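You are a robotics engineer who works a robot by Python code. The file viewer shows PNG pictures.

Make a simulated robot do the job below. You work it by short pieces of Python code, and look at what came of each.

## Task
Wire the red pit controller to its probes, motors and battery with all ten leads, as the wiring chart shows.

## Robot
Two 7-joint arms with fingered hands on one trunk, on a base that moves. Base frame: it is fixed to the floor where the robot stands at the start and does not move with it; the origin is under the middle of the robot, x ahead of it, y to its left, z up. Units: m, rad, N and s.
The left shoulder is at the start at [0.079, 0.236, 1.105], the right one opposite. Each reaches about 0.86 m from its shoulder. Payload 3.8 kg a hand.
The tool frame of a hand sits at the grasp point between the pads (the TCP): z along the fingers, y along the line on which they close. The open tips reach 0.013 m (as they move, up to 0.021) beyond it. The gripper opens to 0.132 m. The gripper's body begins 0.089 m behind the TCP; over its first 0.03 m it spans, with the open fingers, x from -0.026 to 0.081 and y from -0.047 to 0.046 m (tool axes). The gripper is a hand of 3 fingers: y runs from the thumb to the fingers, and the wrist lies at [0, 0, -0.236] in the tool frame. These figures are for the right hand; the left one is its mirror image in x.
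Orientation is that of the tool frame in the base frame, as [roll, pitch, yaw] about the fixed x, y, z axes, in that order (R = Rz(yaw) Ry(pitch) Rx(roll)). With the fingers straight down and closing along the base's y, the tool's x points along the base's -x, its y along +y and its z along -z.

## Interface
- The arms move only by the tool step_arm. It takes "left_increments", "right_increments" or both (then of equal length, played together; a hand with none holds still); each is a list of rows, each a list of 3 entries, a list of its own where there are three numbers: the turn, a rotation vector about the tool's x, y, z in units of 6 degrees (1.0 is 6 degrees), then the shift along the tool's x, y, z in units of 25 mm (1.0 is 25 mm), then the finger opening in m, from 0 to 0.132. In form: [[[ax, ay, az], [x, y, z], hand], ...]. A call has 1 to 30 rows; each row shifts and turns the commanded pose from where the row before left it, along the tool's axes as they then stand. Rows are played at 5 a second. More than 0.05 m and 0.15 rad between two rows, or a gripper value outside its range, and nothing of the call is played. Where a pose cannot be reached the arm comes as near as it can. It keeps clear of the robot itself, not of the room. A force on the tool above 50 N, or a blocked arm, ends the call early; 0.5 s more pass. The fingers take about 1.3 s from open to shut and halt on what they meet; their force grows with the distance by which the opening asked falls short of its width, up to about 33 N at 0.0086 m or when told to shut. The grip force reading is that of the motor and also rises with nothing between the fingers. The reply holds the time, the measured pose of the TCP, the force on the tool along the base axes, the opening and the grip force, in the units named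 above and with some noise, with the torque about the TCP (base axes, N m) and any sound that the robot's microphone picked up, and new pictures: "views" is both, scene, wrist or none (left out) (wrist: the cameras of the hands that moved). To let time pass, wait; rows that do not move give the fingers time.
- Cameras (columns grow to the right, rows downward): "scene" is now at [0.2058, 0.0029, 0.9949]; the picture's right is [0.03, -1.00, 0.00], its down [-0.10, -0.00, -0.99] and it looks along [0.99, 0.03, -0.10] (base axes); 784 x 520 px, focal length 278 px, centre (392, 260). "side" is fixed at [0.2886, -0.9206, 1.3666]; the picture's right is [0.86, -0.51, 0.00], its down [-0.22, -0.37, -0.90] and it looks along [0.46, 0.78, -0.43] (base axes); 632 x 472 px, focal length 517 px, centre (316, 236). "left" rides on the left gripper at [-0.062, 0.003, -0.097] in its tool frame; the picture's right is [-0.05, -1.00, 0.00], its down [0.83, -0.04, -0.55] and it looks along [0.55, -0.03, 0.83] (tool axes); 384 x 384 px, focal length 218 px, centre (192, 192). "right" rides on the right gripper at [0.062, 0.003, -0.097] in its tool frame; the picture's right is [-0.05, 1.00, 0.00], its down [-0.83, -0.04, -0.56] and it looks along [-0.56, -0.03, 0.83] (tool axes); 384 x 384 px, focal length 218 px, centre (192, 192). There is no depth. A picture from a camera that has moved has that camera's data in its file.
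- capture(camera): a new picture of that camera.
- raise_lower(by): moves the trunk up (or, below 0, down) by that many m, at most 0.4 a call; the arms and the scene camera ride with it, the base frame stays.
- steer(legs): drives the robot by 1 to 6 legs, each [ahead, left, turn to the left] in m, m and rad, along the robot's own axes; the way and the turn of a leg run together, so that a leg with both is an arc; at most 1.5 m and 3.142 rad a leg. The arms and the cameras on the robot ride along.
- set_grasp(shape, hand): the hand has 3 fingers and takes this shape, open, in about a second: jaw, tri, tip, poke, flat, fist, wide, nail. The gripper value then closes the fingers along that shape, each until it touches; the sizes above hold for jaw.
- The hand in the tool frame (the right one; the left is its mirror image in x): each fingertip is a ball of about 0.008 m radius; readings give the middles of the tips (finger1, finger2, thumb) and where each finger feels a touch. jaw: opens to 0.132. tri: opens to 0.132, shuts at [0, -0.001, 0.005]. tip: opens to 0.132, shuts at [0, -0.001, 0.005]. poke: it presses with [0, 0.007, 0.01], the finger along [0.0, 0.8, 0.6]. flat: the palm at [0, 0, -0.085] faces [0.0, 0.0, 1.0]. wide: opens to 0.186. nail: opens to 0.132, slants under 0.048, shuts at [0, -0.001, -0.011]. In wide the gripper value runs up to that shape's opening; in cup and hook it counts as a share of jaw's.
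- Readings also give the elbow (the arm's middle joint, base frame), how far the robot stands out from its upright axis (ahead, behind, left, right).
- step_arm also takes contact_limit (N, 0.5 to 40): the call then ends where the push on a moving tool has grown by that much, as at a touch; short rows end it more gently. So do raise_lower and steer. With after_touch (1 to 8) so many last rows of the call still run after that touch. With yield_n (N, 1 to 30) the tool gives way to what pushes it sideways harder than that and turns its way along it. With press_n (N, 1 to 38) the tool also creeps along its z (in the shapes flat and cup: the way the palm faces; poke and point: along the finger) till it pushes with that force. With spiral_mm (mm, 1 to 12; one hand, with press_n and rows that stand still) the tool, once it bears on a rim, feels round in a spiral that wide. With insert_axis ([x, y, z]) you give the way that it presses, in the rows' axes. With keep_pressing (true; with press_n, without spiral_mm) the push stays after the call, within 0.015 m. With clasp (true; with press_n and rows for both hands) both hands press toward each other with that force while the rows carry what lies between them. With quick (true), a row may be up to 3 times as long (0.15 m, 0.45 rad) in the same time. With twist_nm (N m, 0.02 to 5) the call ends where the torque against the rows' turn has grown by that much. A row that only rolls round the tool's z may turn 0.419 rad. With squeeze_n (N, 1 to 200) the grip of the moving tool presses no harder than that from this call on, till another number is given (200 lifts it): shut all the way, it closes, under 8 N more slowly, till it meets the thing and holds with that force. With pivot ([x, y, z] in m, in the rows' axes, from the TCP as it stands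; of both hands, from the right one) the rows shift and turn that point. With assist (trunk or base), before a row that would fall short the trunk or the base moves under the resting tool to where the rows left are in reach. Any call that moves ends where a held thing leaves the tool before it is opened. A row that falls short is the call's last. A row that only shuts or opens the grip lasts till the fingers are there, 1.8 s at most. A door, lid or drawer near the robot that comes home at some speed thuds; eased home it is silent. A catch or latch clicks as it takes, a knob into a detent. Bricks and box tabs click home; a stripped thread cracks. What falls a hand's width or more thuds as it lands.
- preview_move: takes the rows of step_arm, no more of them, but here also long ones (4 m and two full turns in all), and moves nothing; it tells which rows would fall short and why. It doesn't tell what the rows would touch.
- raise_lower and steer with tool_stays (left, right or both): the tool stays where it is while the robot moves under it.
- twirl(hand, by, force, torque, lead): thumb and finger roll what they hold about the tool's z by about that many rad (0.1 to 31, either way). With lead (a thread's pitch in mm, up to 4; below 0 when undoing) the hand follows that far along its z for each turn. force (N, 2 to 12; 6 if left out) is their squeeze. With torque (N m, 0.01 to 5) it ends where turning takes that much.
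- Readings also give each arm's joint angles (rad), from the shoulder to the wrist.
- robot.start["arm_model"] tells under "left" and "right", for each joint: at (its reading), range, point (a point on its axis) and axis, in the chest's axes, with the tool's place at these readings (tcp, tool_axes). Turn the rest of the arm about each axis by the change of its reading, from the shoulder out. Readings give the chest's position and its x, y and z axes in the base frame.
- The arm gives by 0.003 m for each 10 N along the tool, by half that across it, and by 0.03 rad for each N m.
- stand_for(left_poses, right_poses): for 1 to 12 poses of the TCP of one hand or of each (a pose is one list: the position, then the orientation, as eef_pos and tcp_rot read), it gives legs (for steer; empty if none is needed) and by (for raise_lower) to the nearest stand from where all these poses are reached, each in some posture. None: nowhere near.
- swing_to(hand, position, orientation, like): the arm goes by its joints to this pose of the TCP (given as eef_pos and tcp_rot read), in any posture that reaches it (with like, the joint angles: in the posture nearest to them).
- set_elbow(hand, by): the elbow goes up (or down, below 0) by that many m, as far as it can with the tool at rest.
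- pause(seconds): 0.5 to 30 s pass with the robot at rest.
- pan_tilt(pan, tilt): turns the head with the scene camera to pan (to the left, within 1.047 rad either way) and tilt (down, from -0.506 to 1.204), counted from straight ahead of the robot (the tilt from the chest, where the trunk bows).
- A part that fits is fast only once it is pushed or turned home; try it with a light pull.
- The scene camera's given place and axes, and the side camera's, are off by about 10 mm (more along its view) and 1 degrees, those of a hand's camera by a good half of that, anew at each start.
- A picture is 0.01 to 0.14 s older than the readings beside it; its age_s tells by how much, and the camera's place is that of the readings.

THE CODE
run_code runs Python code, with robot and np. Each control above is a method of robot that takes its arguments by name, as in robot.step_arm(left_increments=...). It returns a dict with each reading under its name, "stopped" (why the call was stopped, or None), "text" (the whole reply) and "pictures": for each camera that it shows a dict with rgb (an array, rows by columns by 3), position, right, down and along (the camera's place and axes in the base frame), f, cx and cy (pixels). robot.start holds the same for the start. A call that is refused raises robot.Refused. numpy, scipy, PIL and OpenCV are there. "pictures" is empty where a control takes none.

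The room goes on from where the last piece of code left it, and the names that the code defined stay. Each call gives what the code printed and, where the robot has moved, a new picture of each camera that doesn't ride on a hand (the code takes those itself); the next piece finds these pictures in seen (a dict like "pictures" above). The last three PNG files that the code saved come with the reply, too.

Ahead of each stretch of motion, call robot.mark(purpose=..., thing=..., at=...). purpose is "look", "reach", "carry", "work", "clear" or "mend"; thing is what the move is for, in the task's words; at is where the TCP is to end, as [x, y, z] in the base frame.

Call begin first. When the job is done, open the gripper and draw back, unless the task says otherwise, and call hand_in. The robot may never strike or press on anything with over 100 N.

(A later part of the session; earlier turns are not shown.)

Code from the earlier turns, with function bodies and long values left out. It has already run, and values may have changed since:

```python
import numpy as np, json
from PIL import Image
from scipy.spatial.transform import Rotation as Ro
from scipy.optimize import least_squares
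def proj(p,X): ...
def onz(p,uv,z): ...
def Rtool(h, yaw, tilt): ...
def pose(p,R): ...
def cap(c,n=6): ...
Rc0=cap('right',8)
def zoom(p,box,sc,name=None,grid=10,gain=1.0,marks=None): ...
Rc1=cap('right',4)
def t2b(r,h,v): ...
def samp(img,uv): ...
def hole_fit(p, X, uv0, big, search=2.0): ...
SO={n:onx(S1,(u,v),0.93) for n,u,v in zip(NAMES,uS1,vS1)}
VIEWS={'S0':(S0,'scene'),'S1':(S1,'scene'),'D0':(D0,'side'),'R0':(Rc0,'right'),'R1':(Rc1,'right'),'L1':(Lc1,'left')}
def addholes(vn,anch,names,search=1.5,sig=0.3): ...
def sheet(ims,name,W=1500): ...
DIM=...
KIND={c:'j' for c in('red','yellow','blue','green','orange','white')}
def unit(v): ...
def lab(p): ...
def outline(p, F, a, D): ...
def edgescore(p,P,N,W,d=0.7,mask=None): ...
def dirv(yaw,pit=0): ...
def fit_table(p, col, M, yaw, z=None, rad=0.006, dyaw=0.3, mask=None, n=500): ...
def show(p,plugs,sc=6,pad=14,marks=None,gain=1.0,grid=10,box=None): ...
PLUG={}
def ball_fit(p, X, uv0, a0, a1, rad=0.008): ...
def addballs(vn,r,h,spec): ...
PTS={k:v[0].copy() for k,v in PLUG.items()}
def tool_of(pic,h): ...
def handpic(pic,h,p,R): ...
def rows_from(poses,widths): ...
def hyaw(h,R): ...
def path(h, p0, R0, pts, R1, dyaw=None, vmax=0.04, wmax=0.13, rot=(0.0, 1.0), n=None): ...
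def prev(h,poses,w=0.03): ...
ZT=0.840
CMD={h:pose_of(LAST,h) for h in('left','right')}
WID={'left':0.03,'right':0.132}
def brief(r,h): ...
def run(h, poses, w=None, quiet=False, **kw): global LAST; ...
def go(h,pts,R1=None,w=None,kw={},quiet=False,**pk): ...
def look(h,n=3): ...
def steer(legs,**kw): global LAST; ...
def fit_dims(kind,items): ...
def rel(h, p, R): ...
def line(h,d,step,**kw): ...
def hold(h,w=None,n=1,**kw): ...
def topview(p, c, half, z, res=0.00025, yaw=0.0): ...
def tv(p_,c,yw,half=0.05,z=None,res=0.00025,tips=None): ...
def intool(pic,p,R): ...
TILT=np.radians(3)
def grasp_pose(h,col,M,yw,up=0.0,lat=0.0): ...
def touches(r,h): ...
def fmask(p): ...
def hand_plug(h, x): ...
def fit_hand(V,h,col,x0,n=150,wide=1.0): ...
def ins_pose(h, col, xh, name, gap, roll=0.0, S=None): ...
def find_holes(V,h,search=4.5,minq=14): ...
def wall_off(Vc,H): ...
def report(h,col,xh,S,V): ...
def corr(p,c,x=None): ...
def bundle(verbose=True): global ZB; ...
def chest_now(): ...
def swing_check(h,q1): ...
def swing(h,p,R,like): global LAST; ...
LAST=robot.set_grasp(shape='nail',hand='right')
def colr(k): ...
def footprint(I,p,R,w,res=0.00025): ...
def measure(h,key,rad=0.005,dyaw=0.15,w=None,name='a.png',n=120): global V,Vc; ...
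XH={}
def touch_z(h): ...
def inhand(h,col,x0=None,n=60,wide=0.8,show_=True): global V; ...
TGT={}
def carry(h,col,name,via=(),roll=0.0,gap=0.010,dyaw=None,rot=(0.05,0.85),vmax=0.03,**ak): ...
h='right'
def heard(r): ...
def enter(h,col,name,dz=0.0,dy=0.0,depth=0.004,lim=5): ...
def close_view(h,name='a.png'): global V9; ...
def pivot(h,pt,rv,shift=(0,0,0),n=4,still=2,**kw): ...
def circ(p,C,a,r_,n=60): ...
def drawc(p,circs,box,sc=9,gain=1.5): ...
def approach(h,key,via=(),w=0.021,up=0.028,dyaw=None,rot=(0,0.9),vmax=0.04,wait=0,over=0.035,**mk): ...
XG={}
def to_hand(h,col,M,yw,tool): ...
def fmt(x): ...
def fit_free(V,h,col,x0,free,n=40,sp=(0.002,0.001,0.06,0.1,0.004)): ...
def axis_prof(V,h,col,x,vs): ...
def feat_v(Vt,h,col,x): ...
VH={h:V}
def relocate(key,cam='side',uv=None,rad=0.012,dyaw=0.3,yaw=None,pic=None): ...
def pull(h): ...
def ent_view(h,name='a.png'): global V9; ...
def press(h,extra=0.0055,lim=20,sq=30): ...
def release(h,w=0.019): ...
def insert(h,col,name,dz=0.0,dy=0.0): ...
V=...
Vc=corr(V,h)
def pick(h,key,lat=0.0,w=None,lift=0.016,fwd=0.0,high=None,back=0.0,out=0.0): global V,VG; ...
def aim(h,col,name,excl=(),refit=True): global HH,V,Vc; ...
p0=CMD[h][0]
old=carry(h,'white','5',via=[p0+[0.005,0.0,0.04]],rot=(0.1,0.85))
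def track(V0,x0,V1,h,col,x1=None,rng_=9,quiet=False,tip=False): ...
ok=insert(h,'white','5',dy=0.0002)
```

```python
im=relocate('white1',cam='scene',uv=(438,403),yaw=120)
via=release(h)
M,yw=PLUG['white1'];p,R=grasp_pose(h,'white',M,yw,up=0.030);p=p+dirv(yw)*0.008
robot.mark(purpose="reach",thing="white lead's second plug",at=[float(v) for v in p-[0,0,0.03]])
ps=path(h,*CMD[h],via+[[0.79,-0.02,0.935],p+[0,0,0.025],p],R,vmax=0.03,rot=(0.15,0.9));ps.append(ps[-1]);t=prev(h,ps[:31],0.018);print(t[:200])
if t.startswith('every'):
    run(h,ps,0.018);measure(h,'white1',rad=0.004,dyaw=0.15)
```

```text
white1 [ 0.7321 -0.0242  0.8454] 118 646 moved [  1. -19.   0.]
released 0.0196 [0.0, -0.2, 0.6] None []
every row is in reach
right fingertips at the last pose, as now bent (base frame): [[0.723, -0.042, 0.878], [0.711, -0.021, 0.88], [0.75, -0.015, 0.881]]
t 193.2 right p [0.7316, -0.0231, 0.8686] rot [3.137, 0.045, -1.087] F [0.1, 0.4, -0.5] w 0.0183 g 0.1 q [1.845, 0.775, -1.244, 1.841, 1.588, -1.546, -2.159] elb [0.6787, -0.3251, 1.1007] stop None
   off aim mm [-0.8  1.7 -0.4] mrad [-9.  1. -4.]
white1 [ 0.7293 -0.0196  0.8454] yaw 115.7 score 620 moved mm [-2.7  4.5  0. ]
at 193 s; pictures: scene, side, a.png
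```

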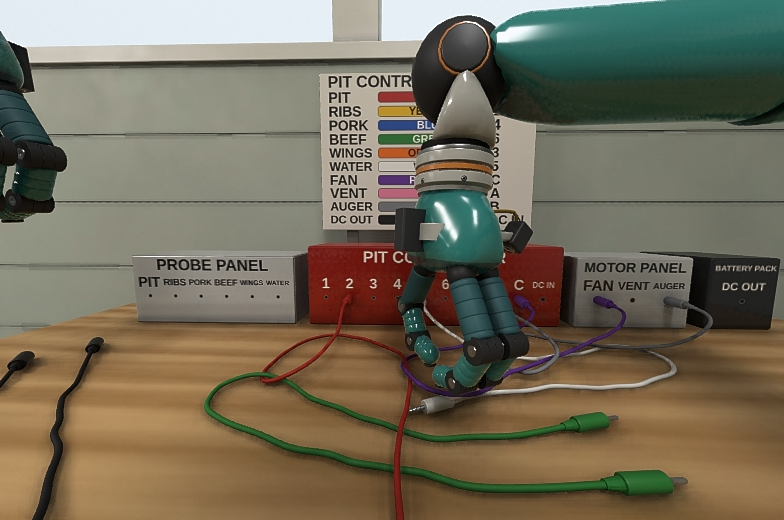

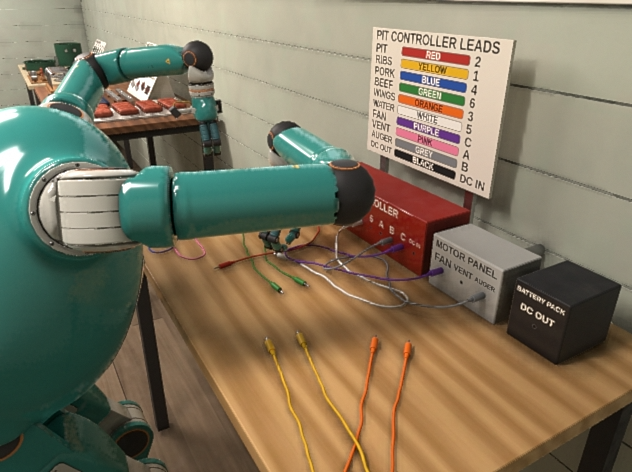

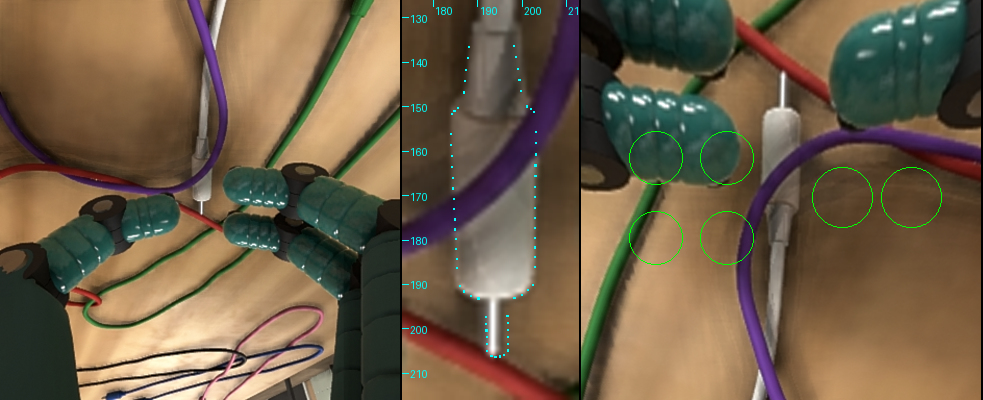

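```python
Sx=corr(cap('scene',3),'scene');Lp=lab(Sx);pm_=((Lp[...,1]>14)&(Lp[...,2]<-10)).astype(float)
Lh=lab(Vc);ph=(Lh[...,1]>14)&(Lh[...,2]<-10);M,yw=PLUG['white1'];a=dirv(yw);Fw=M+a*0.0123;l=dirv(yw+np.pi/2)
def cord3d(uvs):
    for uv in uvs:
        zs=np.arange(0.841,0.875,0.0005);P=np.array([onz(Vc,uv,z) for z in zs]);m=samp(pm_,proj(Sx,P))>0.5
        if m.any():
            X=P[m].mean(0);print(np.round(uv),'height %.0f..%.0f'%((zs[m][0]-ZT)*1e3,(zs[m][-1]-ZT)*1e3),'s %.0f lat %.0f'%((X-Fw)@a*1e3,(X-Fw)@l*1e3))
        else: print(np.round(uv),'hidden')
uvs=[]
for u in(40,70,100,130,160,180,195):
    vv=np.where(ph[135:200,u])[0];uvs.append((u+0.5,135+vv.mean()+0.5))
for v in(140,120,90,50):
    uu=np.where(ph[v,180:240])[0];uvs.append((180+uu.mean()+0.5,v+0.5))
cord3d(uvs)
for uv in((40,162),(110,176),(175,199),(212,219)):
    X=onz(Vc,uv,ZT+0.002);print('red s %.0f lat %.0f'%((X-Fw)@a*1e3,(X-Fw)@l*1e3))
for uv in((300,95),(265,150)):
    X=onz(Vc,uv,ZT+0.002);print('green s %.0f lat %.0f'%((X-Fw)@a*1e3,(X-Fw)@l*1e3))
```

```text
[ 40. 150.] hidden
[ 70. 170.] height 6..7 s -16 lat -71
[100. 178.] height 7..9 s -11 lat -55
[130. 182.] height 9..11 s -9 lat -37
[160. 182.] height 10..13 s -9 lat -19
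[180. 176.] height 11..13 s -14 lat -8
[196. 165.] height 12..13 s -21 lat 1
[210. 140.] hidden
[214. 120.] hidden
[212.  90.] height 10..12 s -58 lat 9
[202.  50.] hidden
red s -19 lat -90
red s -9 lat -52
red s 11 lat -13
red s 29 lat 12
green s -53 lat 53
green s -23 lat 41
at 193 s; pictures: none, as the robot has not moved
```

```python
robot.mark(purpose="work",thing="purple cord, swept off the white plug",at=[float(v) for v in grasp_pose(h,'white',M,yw)[0]-a*0.015])
g,R=rel(h,*grasp_pose(h,'white',M,yw,up=0.0015));p0,R0=CMD[h];pf=g+a*0.023+[0,0,0.002]
run(h,path(h,p0,R0,[pf+[0,0,0.016],pf,pf-a*0.004,g+a*0.008,g-a*0.017],R,vmax=0.008,rot=(0,0.3))+[(g-a*t,R) for t in(0.013,0.006,0.001,0)],0.019)
measure(h,'white1',rad=0.005,dyaw=0.15)
```

```text
t 196.7 right p [0.7348, -0.028, 0.8395] rot [-3.139, 0.056, -1.12] F [-0.3, -0.4, 0.3] w 0.0181 g 0.0 q [1.787, 0.782, -1.26, 1.843, 1.532, -1.508, -2.147] elb [0.6747, -0.331, 1.0853] stop None
   off aim mm [ 0.9  1.2 -1.4] mrad [-4.  0. -3.]
white1 [ 0.7282 -0.0262  0.8454] yaw 109.1 score 612 moved mm [-1.1 -6.5  0. ]
at 197 s; pictures: scene, side, a.png
```

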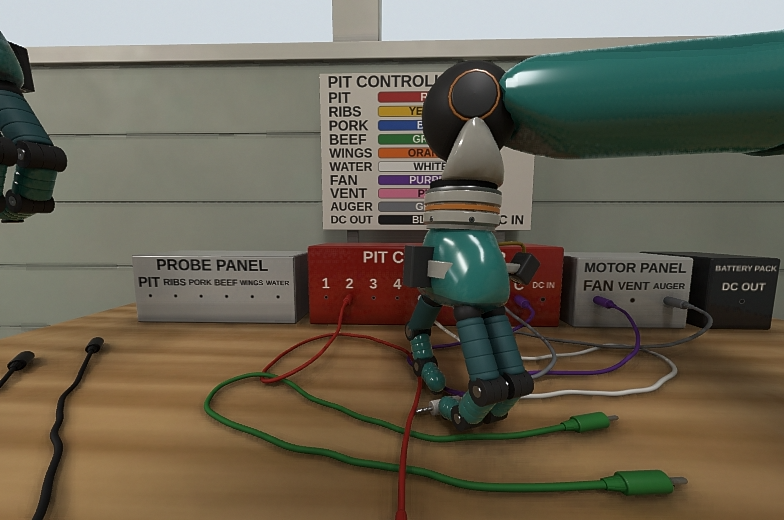

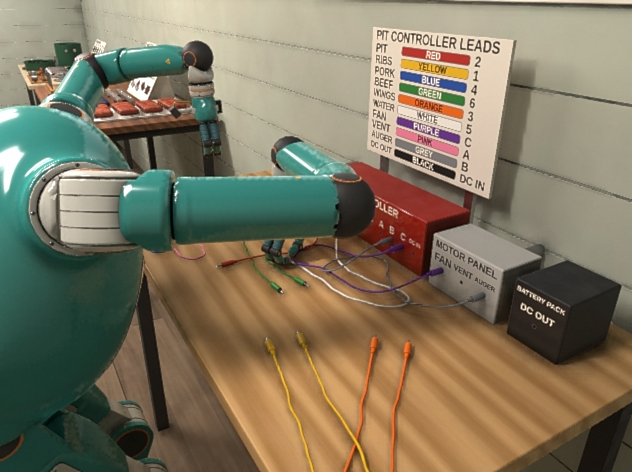

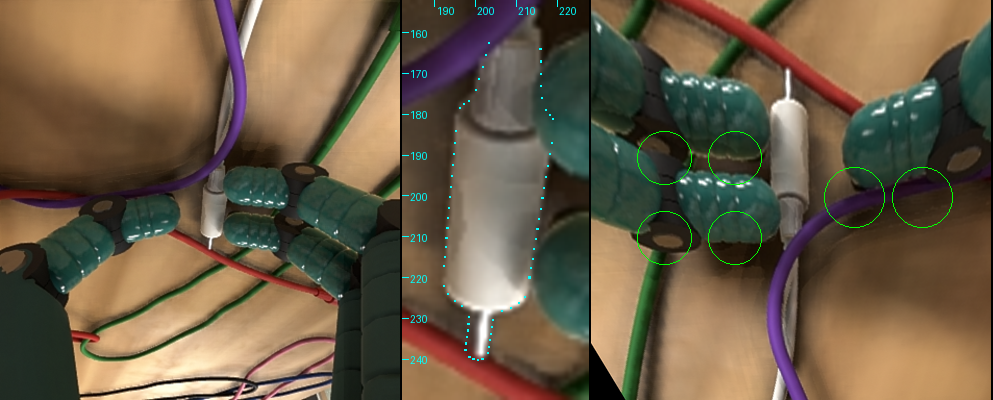

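```python
robot.mark(purpose="reach",thing="white lead's second plug",at=[float(v) for v in grasp_pose(h,'white',*PLUG['white1'])[0]])
print(pick(h,'white1'))
```

```text
down [0.7306, -0.0339, 0.842] [0.3, -0.4, 0.3] still off [-0.6  3.7  0. ] score 391
shut [0.7296, -0.03, 0.8366] [-0.44, -0.14, 1.51] 0.0067 4.6 [[0.0116, 0.0075, -0.0063], [-0.01, 0.0028, -0.0094], [-0.0019, -0.0048, -0.0094]]
on table: s 18.7 y -0.0 yaw -6.1 pitch -2.7 z0 -8.8 313
lifted 0.004 28.0 [[0.011, 0.0052, -0.0078], [-0.0094, 0.0038, -0.0076], [-0.0015, -0.0047, -0.009]] None
edges moved px [0.7 0.2] match [0.89 0.96] -> s 18.7 y 0.0 yaw -8.3 pitch -3.3 z0 -9.2
True
at 203 s; pictures: scene, side, b.png
```

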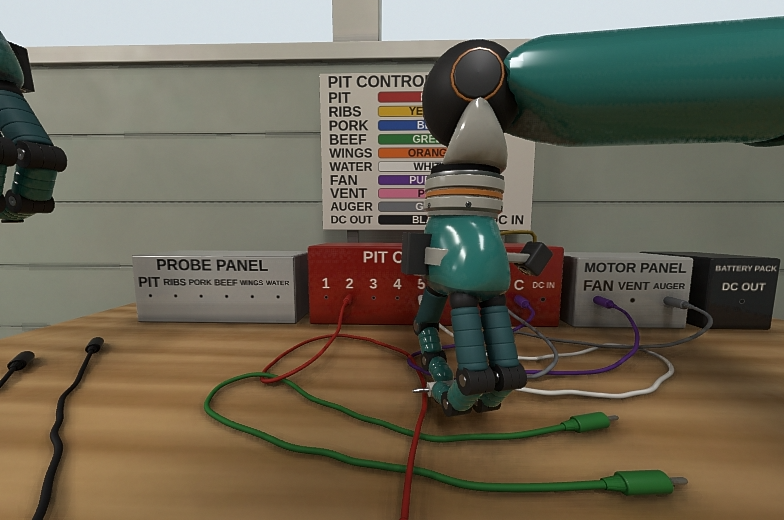

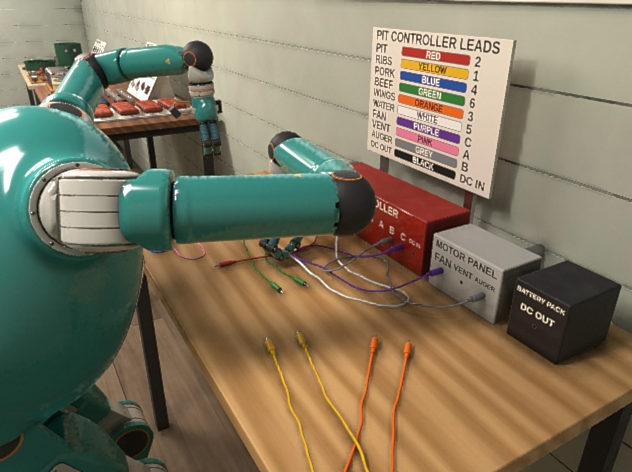

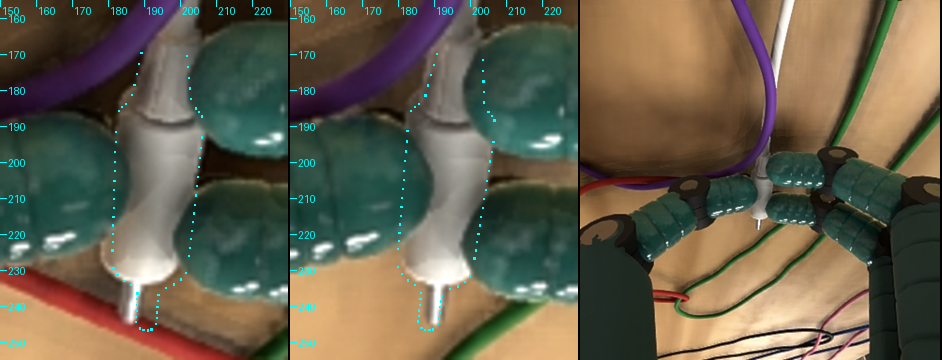

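```python
x0=np.array([0.0175,0.0,-0.09,np.radians(-3.2),-0.0086])
x,Vt,q=fit_free(V,h,'white',x0,(0,1,2),400,(0.002,0.0015,0.08,0,0));print(fmt(x),q)
sheet([show(Vt,[('white',*hand_plug(h,x))],5,box=(160,155,225,255),gain=1.0),Image.fromarray((fmask(Vt)[155:255,160:225]*255).astype('uint8')).resize((325,500)).convert('RGB')],'a.png')
```

```text
s 18.3 y 0.1 yaw -7.9 pitch -3.2 z0 -8.6 329.1543861290894
at 203 s; pictures: a.png
```

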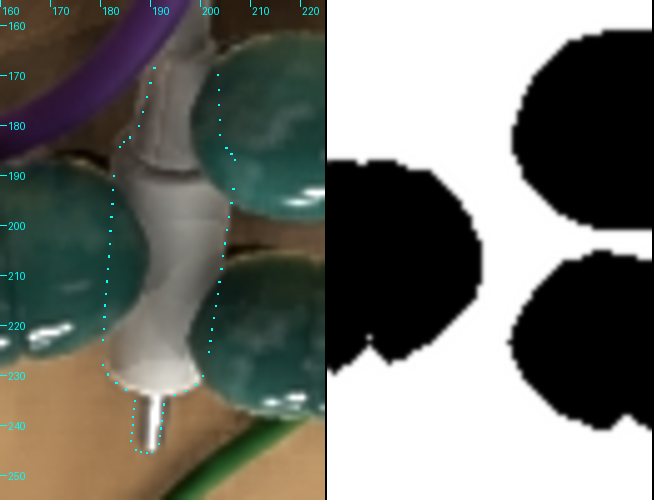

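```python
XH[h]=x;p0,R0=CMD[h]
robot.mark(purpose="carry",thing="white lead's plug, to socket WATER",at=[0.89,0.2,0.877])
go(h,[p0+[0,0.02,0.012],[0.775,0.02,0.895]],Rtool(h,np.radians(70),TILT),vmax=0.03,quiet=True)
steer([[0,0.2,0]],contact_limit=4);print(LAST['right_eef_pos'],LAST['right_wrist_force'],LAST.get('right_touch'))
if not LAST['stopped']: old=carry(h,'white','WATER',rot=(0,0.8),vmax=0.025)
```

```text
base [0.2853, 0.1963, -0.002] chest [0.3188, 0.1958, 1.0993] [0.9134, 0.0001, -0.407] None
[0.7736, 0.2188, 0.8942] [-0.5, 0.2, 0.3] [[0.0098, 0.005, -0.008], [-0.01, 0.0041, -0.0083], [-0.0022, -0.0053, -0.0089]]
t 212.3 right p [0.8923, 0.2009, 0.8766] rot [-3.134, 0.057, -3.004] F [-0.1, 0.4, 0.1] w 0.004 g 27.9 q [1.936, 0.485, -1.234, 1.063, 1.478, -1.578, -0.719] elb [0.6869, -0.0324, 1.0987] stop None
   right_touch: [[0.0099, 0.0054, -0.0077], [-0.0102, 0.0036, -0.0087], [-0.0019, -0.0045, -0.0092]]
   off aim mm [ 2.4 -0.8  0.2] mrad [ 0. -2. -1.]
touch [[0.0099, 0.0054, -0.0077], [-0.0102, 0.0036, -0.0087], [-0.0019, -0.0045, -0.0092]]
holes ['WINGS', 'WATER'] offset mm [1.6 0.9 0.8] res px [ 0. -0. -0.  0.]
socket minus pin tip mm [9.2 1.8 0.6] plug yaw, pitch deg [-0.   0.1]
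edges moved px [-1.1 -0.2] match [0.81 0.94] -> s 18.3 y 0.0 yaw -5.9 pitch -2.0 z0 -8.1
socket minus pin tip mm [9.2 0.8 0.5] plug yaw, pitch deg [2.  0.7]
at 213 s; pictures: scene, side, a.png
```

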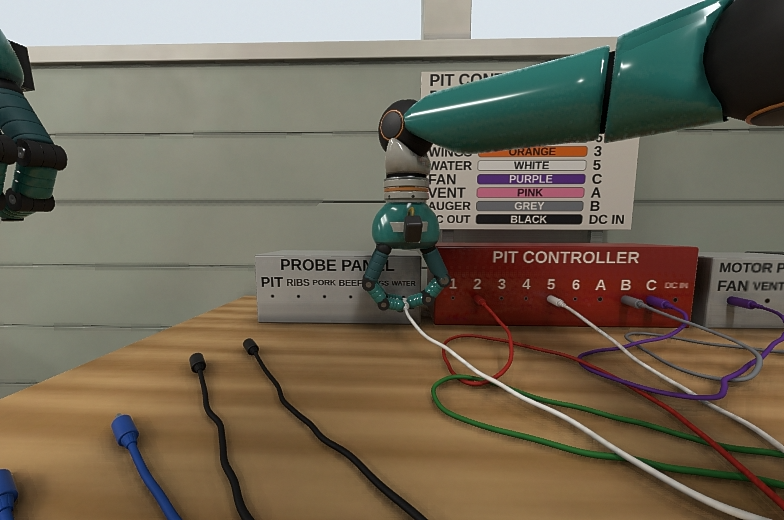

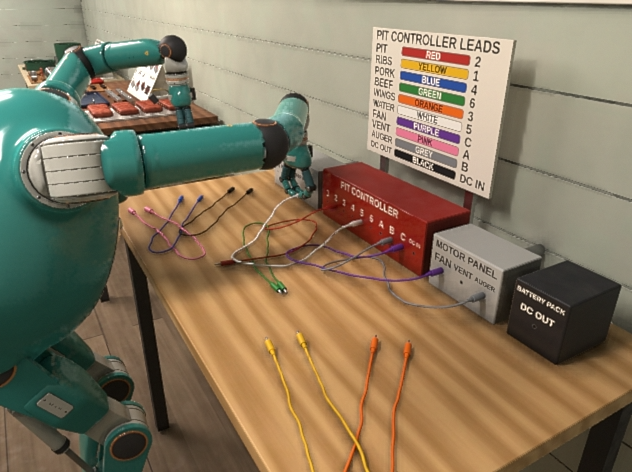

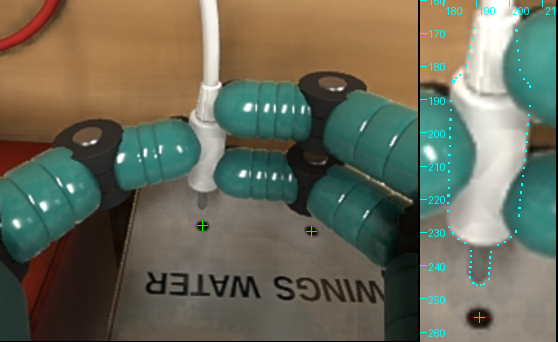

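```python
ok=insert(h,'white','WATER');print(ok)
D2=cap('side',3);zoom(D2,(200,215,330,310),6,'b.png',20)
```

```text
enter: depth 2.9 F [-2.4, -1.2, -1.7]  []
edges moved px [ 0.  -0.1] match [0.97 0.99] -> s 18.3 y 0.0 yaw -4.7 pitch -2.7 z0 -8.3
press: to home -0.5 F [-16.75, -3.71, 0.69]  ['heard: snap'] [[0.01, 0.0049, -0.0077], [-0.0111, 0.0044, -0.0092], [-0.0024, -0.0046, -0.0093]]
edges moved px [-2.  -1.2] match [0.95 0.98] -> s 18.3 y -0.2 yaw -5.4 pitch -1.1 z0 -7.2
pull [2.53, 0.56, 0.28] [] [0.9153, 0.2026, 0.8767]
True
at 219 s; pictures: scene, side, a.png, b.png
```

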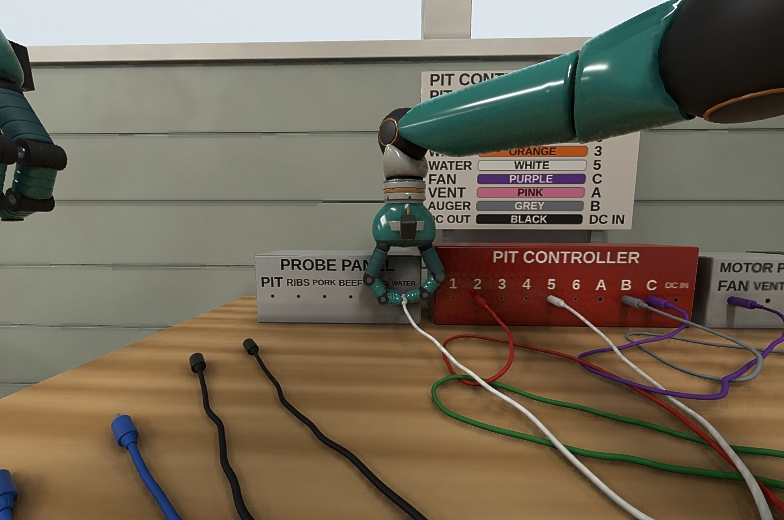

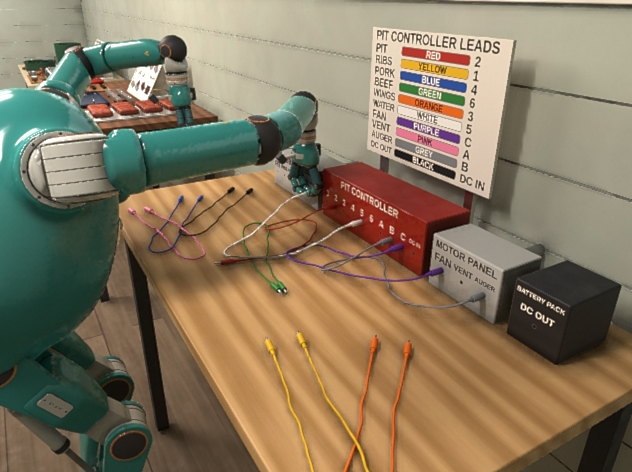

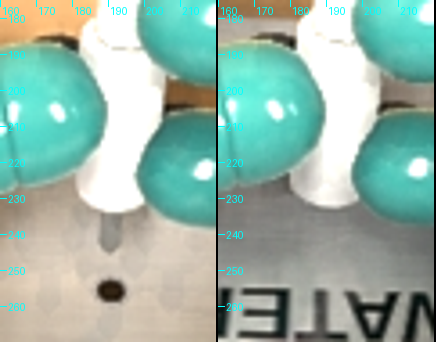

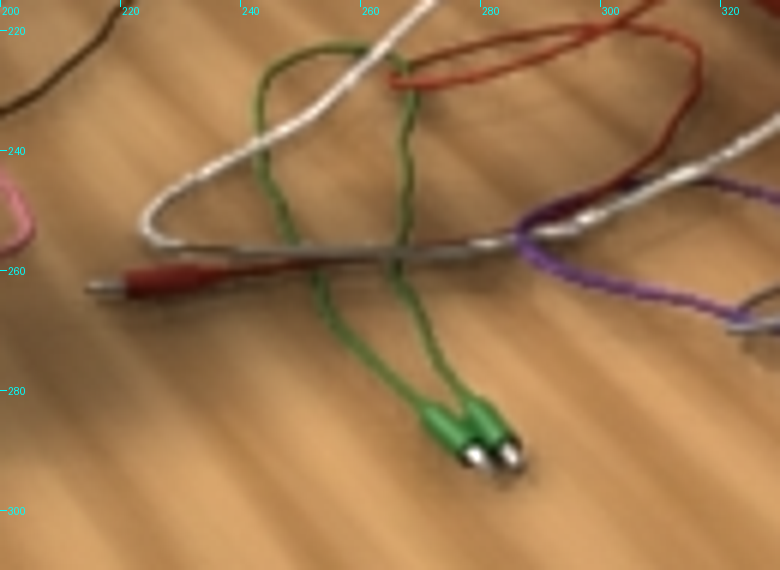

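```python
via=release(h)
go(h,via+[[0.80,0.12,0.97]],Rtool(h,np.radians(10),TILT),vmax=0.035,rot=(0.3,1),quiet=True)
robot.mark(purpose="reach",thing="orange lead's plug",at=[0.753,-0.413,0.84])
steer([[0,-0.17,0]])
go(h,[[0.74,-0.25,0.99],[0.66,-0.47,0.97]],Rtool(h,np.radians(45),TILT),vmax=0.04)
V=look(h);Vc=corr(V,h)
sheet([zoom(V,(0,0,384,384),1.5,grid=50)],'a.png')
```

```text
released 0.0196 [-0.1, -0.1, -0.5] None []
base [0.2822, 0.0281, -0.0] chest [0.3197, 0.0299, 1.0962] [0.9119, -0.0011, -0.4104] None
t 228.3 right p [0.6598, -0.4678, 0.9691] rot [3.139, 0.054, -2.356] F [-0.2, -0.7, 0.3] w 0.0192 g 0.0 q [1.503, 2.142, -1.11, 1.901, 1.99, -1.436, -2.171] elb [0.3559, -0.5057, 1.221] stop None
   off aim mm [-0.2  2.2 -0.9] mrad [3. 1. 0.]
at 228 s; pictures: scene, side, a.png
```

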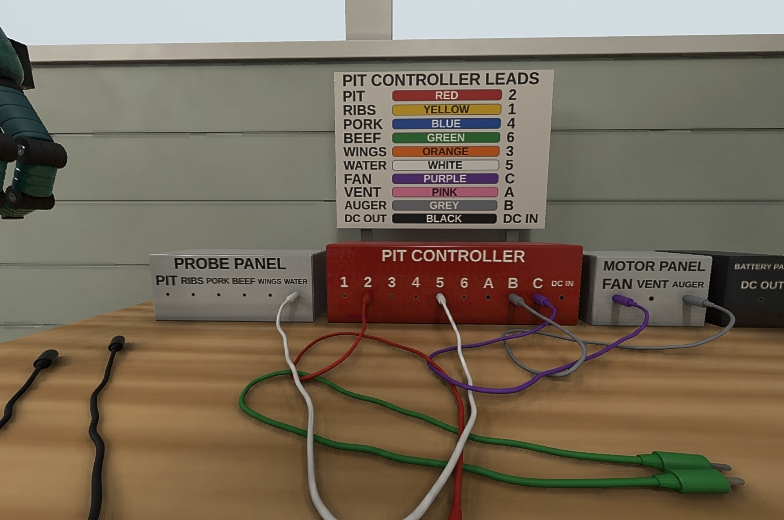

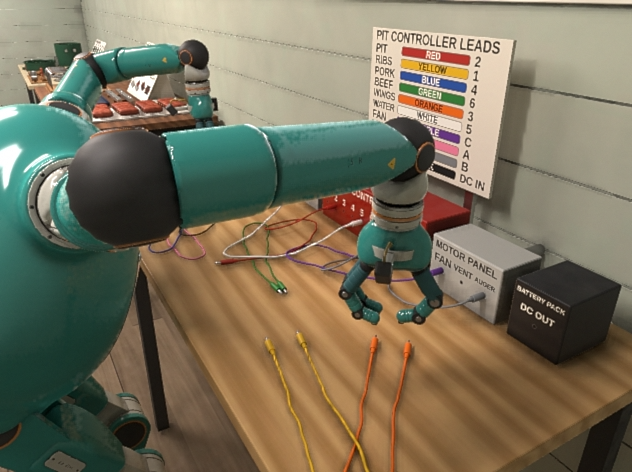

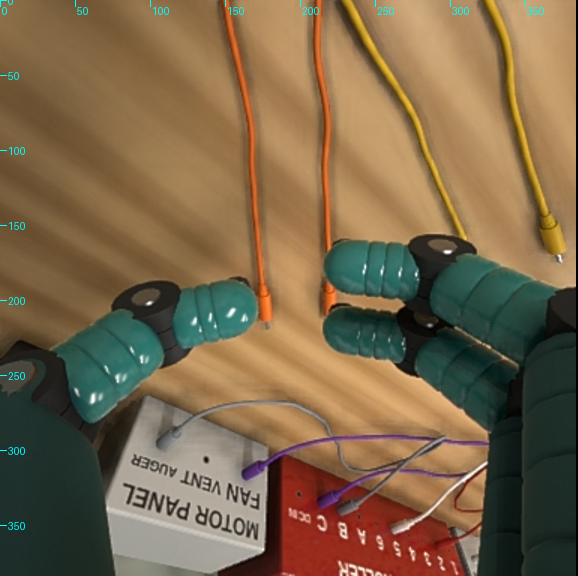

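```python
R0c=corr(VIEWS['R0'][0],'right');R1c=corr(VIEWS['R1'][0],'right')
sheet([zoom(Rc0,(0,150,100,230),6,grid=10),zoom(Rc1,(0,55,80,135),6,grid=10)],'a.png')
for uv in((3,159),(14,182),(20,174),(20,190)):print(uv,onz(R0c,uv,0.842))
```

```text
(3, 159) [ 0.4616 -0.6291  0.842 ]
(14, 182) [ 0.5243 -0.635   0.842 ]
(20, 174) [ 0.503 -0.609  0.842]
(20, 190) [ 0.5484 -0.6318  0.842 ]
at 228 s; pictures: a.png
```

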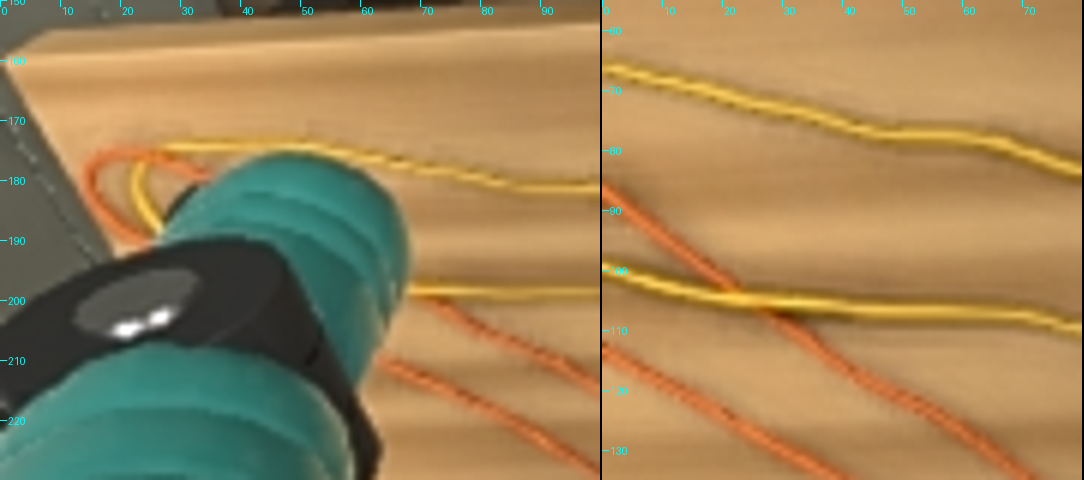

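```python
for k in('orange1','orange2','yellow1','yellow2'):PLUG[k][0]=PTS[k].copy()
approach(h,'orange1',w=0.019,over=0.025,vmax=0.03)
```

```text
t 230.2 right p [0.7103, -0.3741, 0.8661] rot [3.14, 0.051, -2.321] F [0.8, 0.7, -0.2] w 0.0192 g 0.1 q [1.401, 1.826, -1.11, 2.011, 1.747, -1.276, -1.833] elb [0.4426, -0.5132, 1.1695] stop None
   off aim mm [-0.8  2.3 -0.9] mrad [0. 2. 0.]
orange1 [ 0.7171 -0.368   0.8454] yaw 46.6 score 706 moved mm [ 0.1  2.  -0. ]
at 230 s; pictures: scene, side, a.png
```

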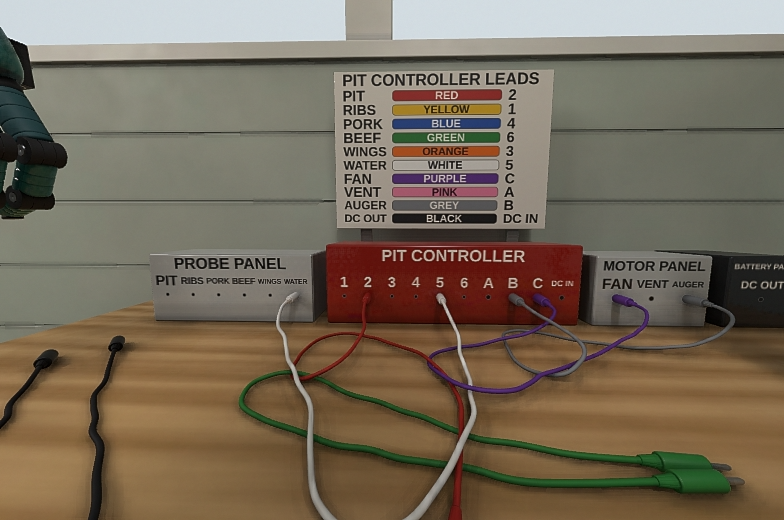

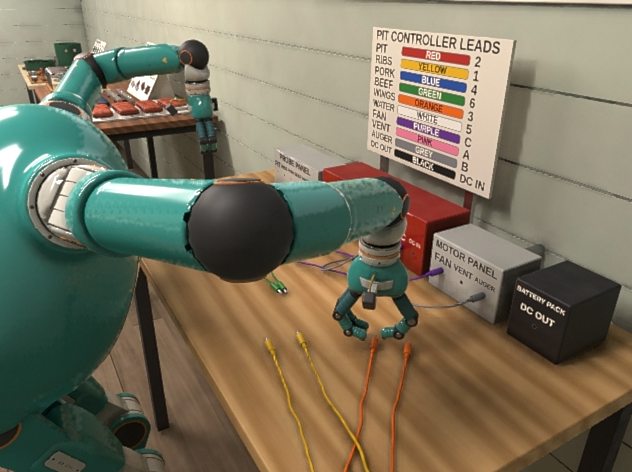

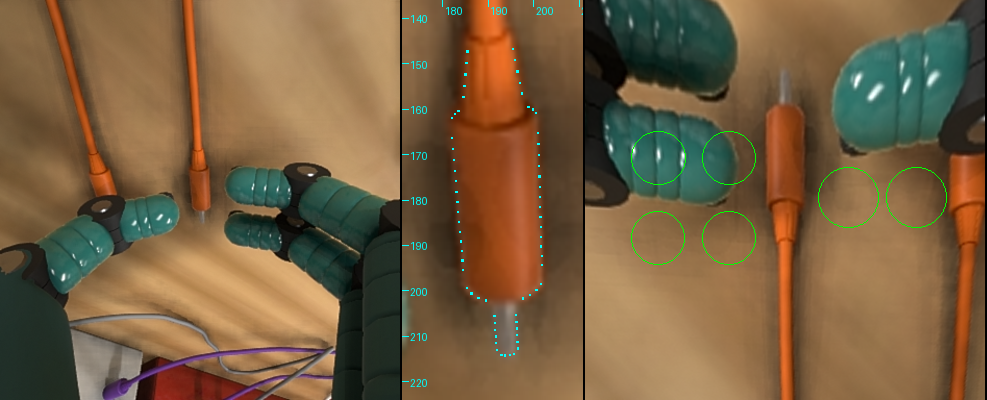

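```python
def pick(h,key,lat=0.0,w=None,lift=0.016,fwd=0.0,high=None,back=0.0,out=0.0,sq=28):
    global VG,V
    col=colr(key);w=WID[h] if w is None else w;rb=DIM[KIND[col]]['rb'];a=dirv(PLUG[key][1])
    def target(up):
        g,R=grasp_pose(h,col,*PLUG[key],up=up,lat=lat);return rel(h,g+dirv(PLUG[key][1])*fwd,R)
    p,R=target(0.001 if high else 0.002);p0,R0=CMD[h];pb=p-a*back
    run(h,path(h,p0,R0,[pb+[0,0,0.4*(p0[2]-p[2])]]+([pb,pb+a*back*0.2] if back else [])+[p],R,vmax=0.009 if back else 0.012,rot=(0,0.5)),w,quiet=True)
    if LAST['stopped']: brief(LAST,h);return False
    V=look(h,2);Vc=corr(V,h);M,yw,q=fit_table(Vc,col,*PLUG[key],z=ZT+rb,rad=0.003,dyaw=0.06,mask=fmask(Vc),n=120);PLUG[key]=[M,yw]
    p0,R0=CMD[h];d=target(0)[0]-p0;d[2]=0;print('down',LAST[h+'_eef_pos'],LAST[h+'_wrist_force'],'still off',(d*1000).round(1),'score',round(q))
    if np.linalg.norm(d)>0.005 or LAST[h+'_wrist_force'][2]>4: show(Vc,[(col,M+dirv(yw)*0.0125,dirv(yw))],-500,40).save('b.png');return False
    if np.linalg.norm(d)<0.0008: d*=0
    if high is None: run(h,[(p0,R0)]+[(p0+d,R0)]*8,[w]*4+[0.0]*4,press_n=3,squeeze_n=5,quiet=True)
    else:
        run(h,[(p0,R0)]+[(p0+d,R0)]*5,w,press_n=3,quiet=True);Fz=LAST[h+'_mean force'][2];print('touch',LAST[h+'_eef_pos'],LAST[h+'_wrist_force'],Fz)
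        if max(Fz,LAST[h+'_wrist_force'][2])<1.3: hold(h,w,3,press_n=3,quiet=True);print('touch',LAST[h+'_eef_pos'],LAST[h+'_wrist_force'])
        p0,R0=CMD[h];run(h,[(p0,R0)]+[(p0+[0,0,high],R0)]*5,[w]+[0.0]*4,squeeze_n=5,quiet=True)
    print('shut',LAST[h+'_eef_pos'],LAST[h+'_mean force'],LAST[h+'_width'],LAST[h+'_gripper_force'],LAST.get(h+'_touch'))
    if touch_z(h)[1]<3: hold(h,0.0,3,quiet=True,**({'press_n':3} if high is None else {}));print('shut2',LAST[h+'_eef_pos'],LAST[h+'_width'],LAST.get(h+'_touch'))
    VG=look(h,2);x0=to_hand(h,col,M,yw,VG['tool']);x0[1]=-0.0005;x0[2]=-0.05;XG[h],_,q=fit_free(VG,h,col,x0,(0,1,2),300,(0.003,0.0015,0.13,0,0));print('on table:',fmt(XG[h]),round(q))
    robot.mark(purpose="carry",thing=f"{col} lead's plug",at=[float(v) for v in CMD[h][0]+[0,0,lift]-a*out])
    if out:
        p0,R0=CMD[h];run(h,path(h,p0,R0,[p0+[0,0,0.004],p0+[0,0,0.005]-a*out,p0+[0,0,lift*0.6]-a*out],R0,vmax=0.006),quiet=True)
    else: line(h,[0,0,lift*0.6],0.004,quiet=True)
    if LAST['stopped']: brief(LAST,h);return False
    p0,R0=CMD[h];run(h,[(p0+[0,0,lift*0.4*t],R0) for t in(0,0.4,0.8,1,1)],squeeze_n=sq,quiet=True)
    print('lifted',LAST[h+'_width'],LAST[h+'_gripper_force'],LAST.get(h+'_touch'),LAST['stopped'])
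    z0,nt=touch_z(h);V=look(h);VH[h]=V
    if z0 is None: sheet([zoom(V,(110,120,280,270),3)],'b.png');return False
    XH[h],Vt=track(VG,XG[h],V,h,col,rng_=10,tip=False)
    sheet([show(intool(corr(VG,h),*VG['tool']),[(col,*hand_plug(h,XG[h]))],3.6,box=(150,155,230,255),gain=1.2),show(Vt,[(col,*hand_plug(h,XH[h]))],3.6,box=(150,155,230,255),gain=1.2),zoom(V,(0,0,384,384),360/384,grid=0)],'b.png')
    return nt==3 and abs(XH[h][3])<0.2 and abs(XH[h][2])<0.2 and 0.018<XH[h][0]<0.026
print(pick(h,'orange1',high=0.003,sq=22))
```

```text
down [0.7131, -0.3755, 0.8396] [-0.2, -0.1, 0.4] still off [-1.2  1.2  0. ] score 682
touch [0.7107, -0.3745, 0.8363] [-0.2, -0.1, 2.9] 1.92
shut [0.7107, -0.3743, 0.8392] [-0.08, -0.13, 0.12] 0.0046 5.0 [[0.0113, 0.0033, -0.0074], [-0.0108, 0.0042, -0.0081], [-0.0008, -0.0058, -0.0085]]
on table: s 21.8 y -1.2 yaw -2.5 pitch -2.9 z0 -6.2 380
lifted 0.0022 22.4 [[0.01, 0.0014, -0.007], [-0.0124, 0.0039, -0.0064], [-0.0019, -0.0065, -0.0078]] None
edges moved px [-8.3 -0.1] match [0.44 0.99] -> s 21.8 y -1.2 yaw -0.7 pitch -2.8 z0 -6.1
True
at 237 s; pictures: scene, side, b.png
```

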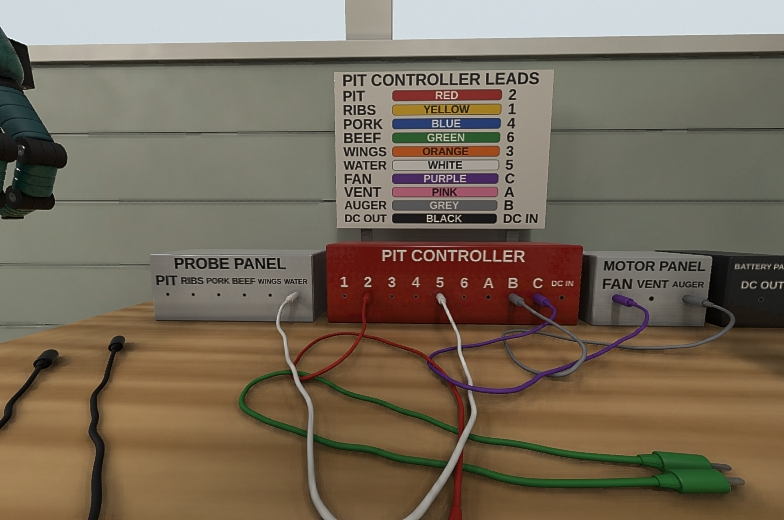

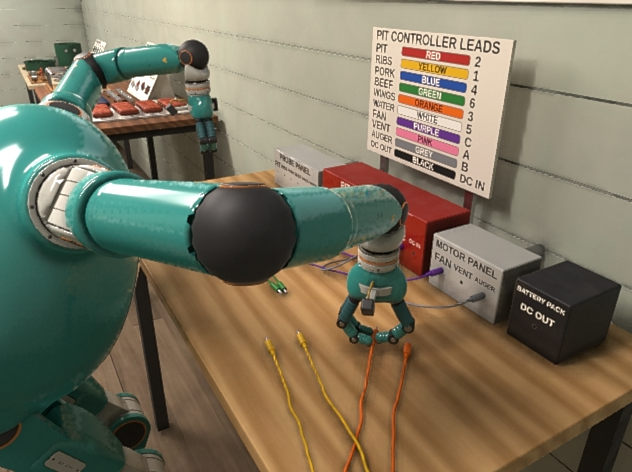

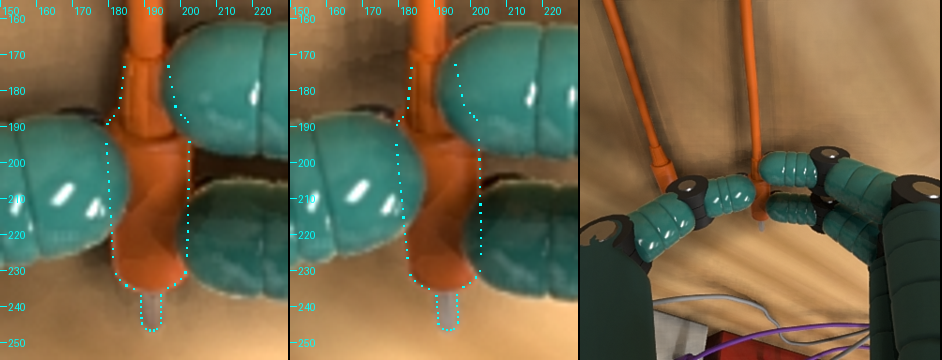

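```python
p0=CMD[h][0]
old=carry(h,'orange','3',via=[p0+[0.02,0.02,0.06],[0.80,-0.22,0.97],[0.82,0.0,0.94]],roll=np.radians(12),vmax=0.035,rot=(0.3,0.88))
```

```text
t 240.5 right p [0.8853, 0.0542, 0.8776] rot [2.93, 0.062, -3.133] F [0.0, 0.5, 0.5] w 0.0017 g 22.2 q [1.869, 0.562, -1.161, 1.175, 1.539, -1.438, -0.586] elb [0.6867, -0.2309, 1.0876] stop None
   right_touch: [[0.0101, 0.0019, -0.0067], [-0.0125, 0.0041, -0.0054], [-0.0024, -0.0058, -0.0065]]
   off aim mm [-1.5 -0.5 -1.7] mrad [  3. -11.   6.]
touch [[0.0101, 0.0019, -0.0067], [-0.0125, 0.0041, -0.0054], [-0.0024, -0.0058, -0.0065]]
holes ['3', '4'] offset mm [-0.3 -0.3  0.3] res px [-0. -0.  0.  0.]
socket minus pin tip mm [11.2 -0.   1.6] plug yaw, pitch deg [0.4 0.6]
edges moved px [-0.2  0.4] match [0.84 0.98] -> s 21.8 y -1.6 yaw -0.3 pitch -2.0 z0 -6.1
socket minus pin tip mm [11.2  0.1  1.4] plug yaw, pitch deg [0.7 1.1]
at 240 s; pictures: scene, side, a.png
```

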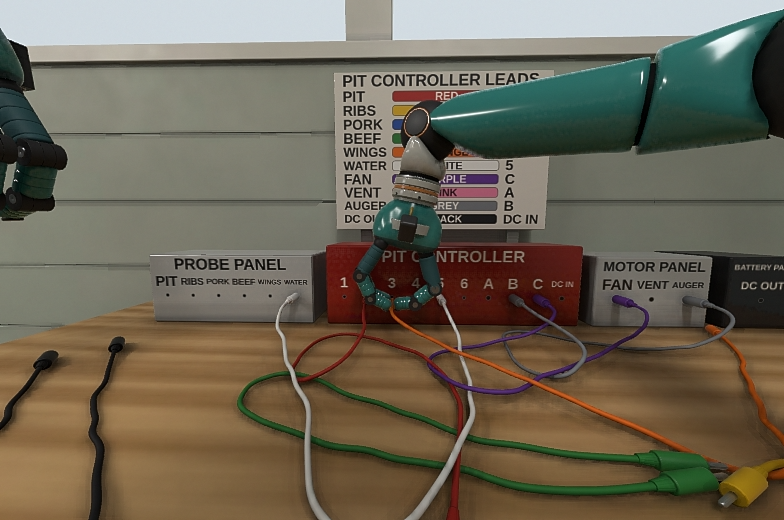

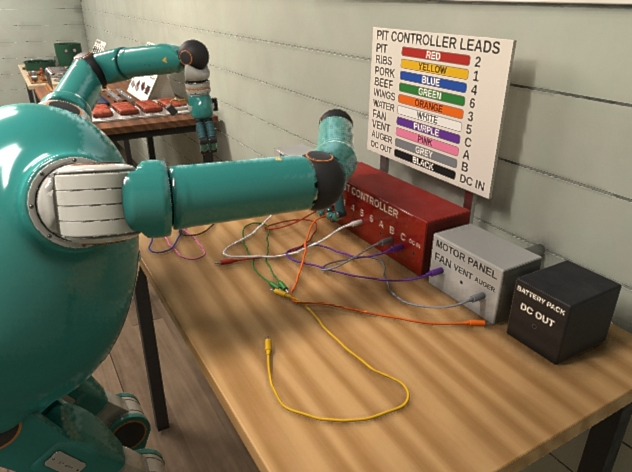

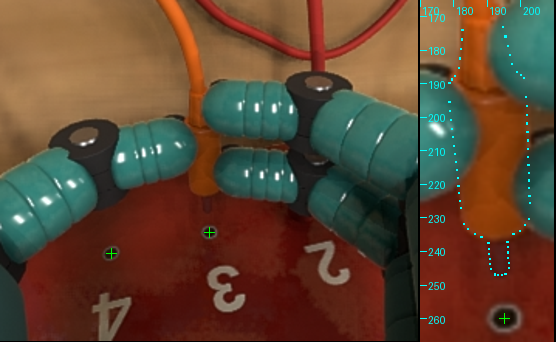

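```python
ok=insert(h,'orange','3');print(ok)
D2=cap('side',4);S8=cap('scene',4)
sheet([zoom(D2,(250,265,330,325),6,grid=20),zoom(D2,(440,285,520,345),6,grid=20),zoom(S8,(620,430,784,520),4,grid=20,gain=1.3)],'b.png')
```

```text
enter: depth 1.1 F [0.0, 0.3, -0.3] stopped []
edges moved px [-0.1  0. ] match [0.97 0.99] -> s 21.8 y -1.6 yaw -0.2 pitch -2.2 z0 -6.1
not in cleanly
False
at 243 s; pictures: scene, side, a.png, b.png
```

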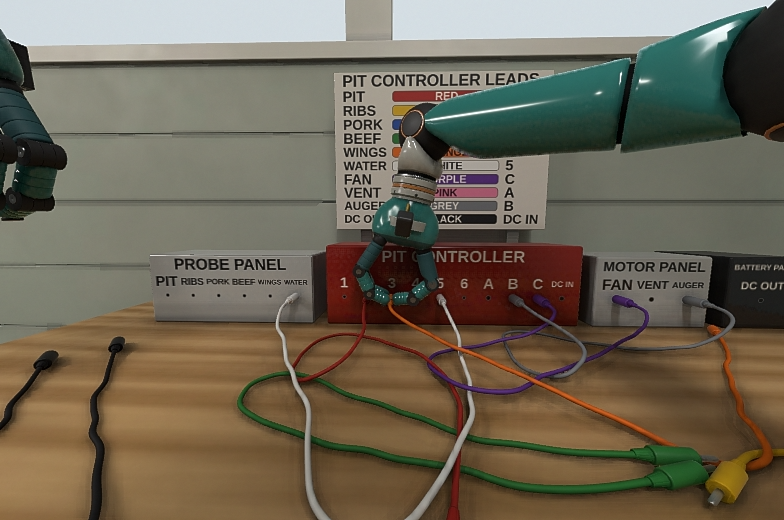

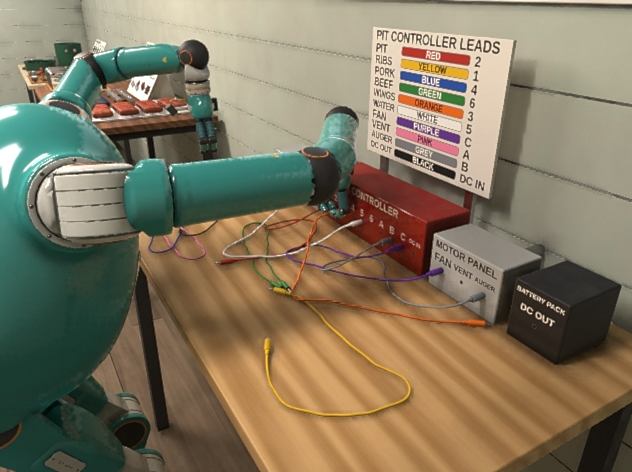

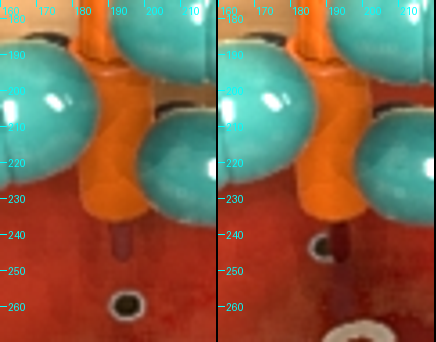

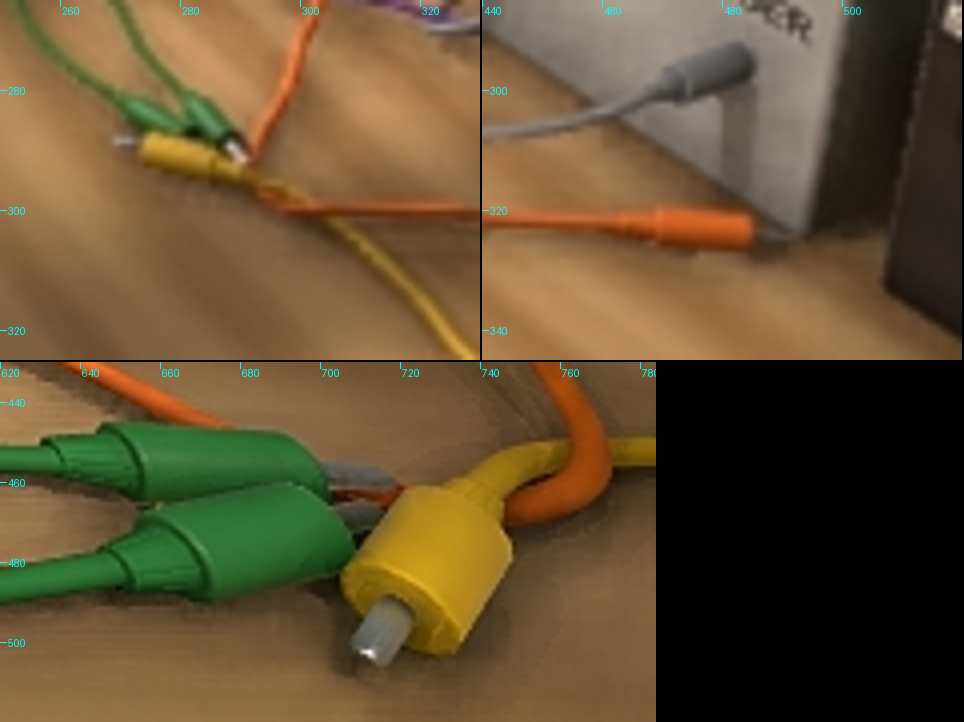

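```python
h='right'
Vn=look(h,4)
Vcn=corr(Vn,h)
F,a=hand_plug(h,XH[h]);pm,Rm=Vn['tool'];tip=pm+Rm@(F+a*DIM['j']['lp'])
print('tool',pm,'cmd',CMD[h][0],'tip',tip,'TGT',TGT[h],'SO',SO['3'])
print('rot err',Ro.from_matrix(Rm@CMD[h][1].T).as_rotvec())
print(proj(Vcn,tip),proj(Vcn,TGT[h]),proj(Vcn,SO['3']))
print(LAST[h+'_wrist_force'])
sheet([zoom(Vn,(160,205,220,275),8,grid=10,gain=1.7,marks=[tuple(proj(Vcn,tip))+((255,0,0),),tuple(proj(Vcn,TGT[h]))]),zoom(Vn,(0,0,384,384),1.46,grid=0)],'a.png')
```

```text
tool [0.8976 0.0558 0.8809] cmd [0.8976 0.0558 0.8809] tip [0.933  0.0529 0.8864] TGT [0.9318 0.052  0.8853] SO [0.9321 0.0522 0.885 ]
rot err [0. 0. 0.]
[193.8425 245.8034] [191.6903 243.3528] [192.0508 243.2005]
[0.0, 0.3, -0.3]
at 243 s; pictures: a.png
```

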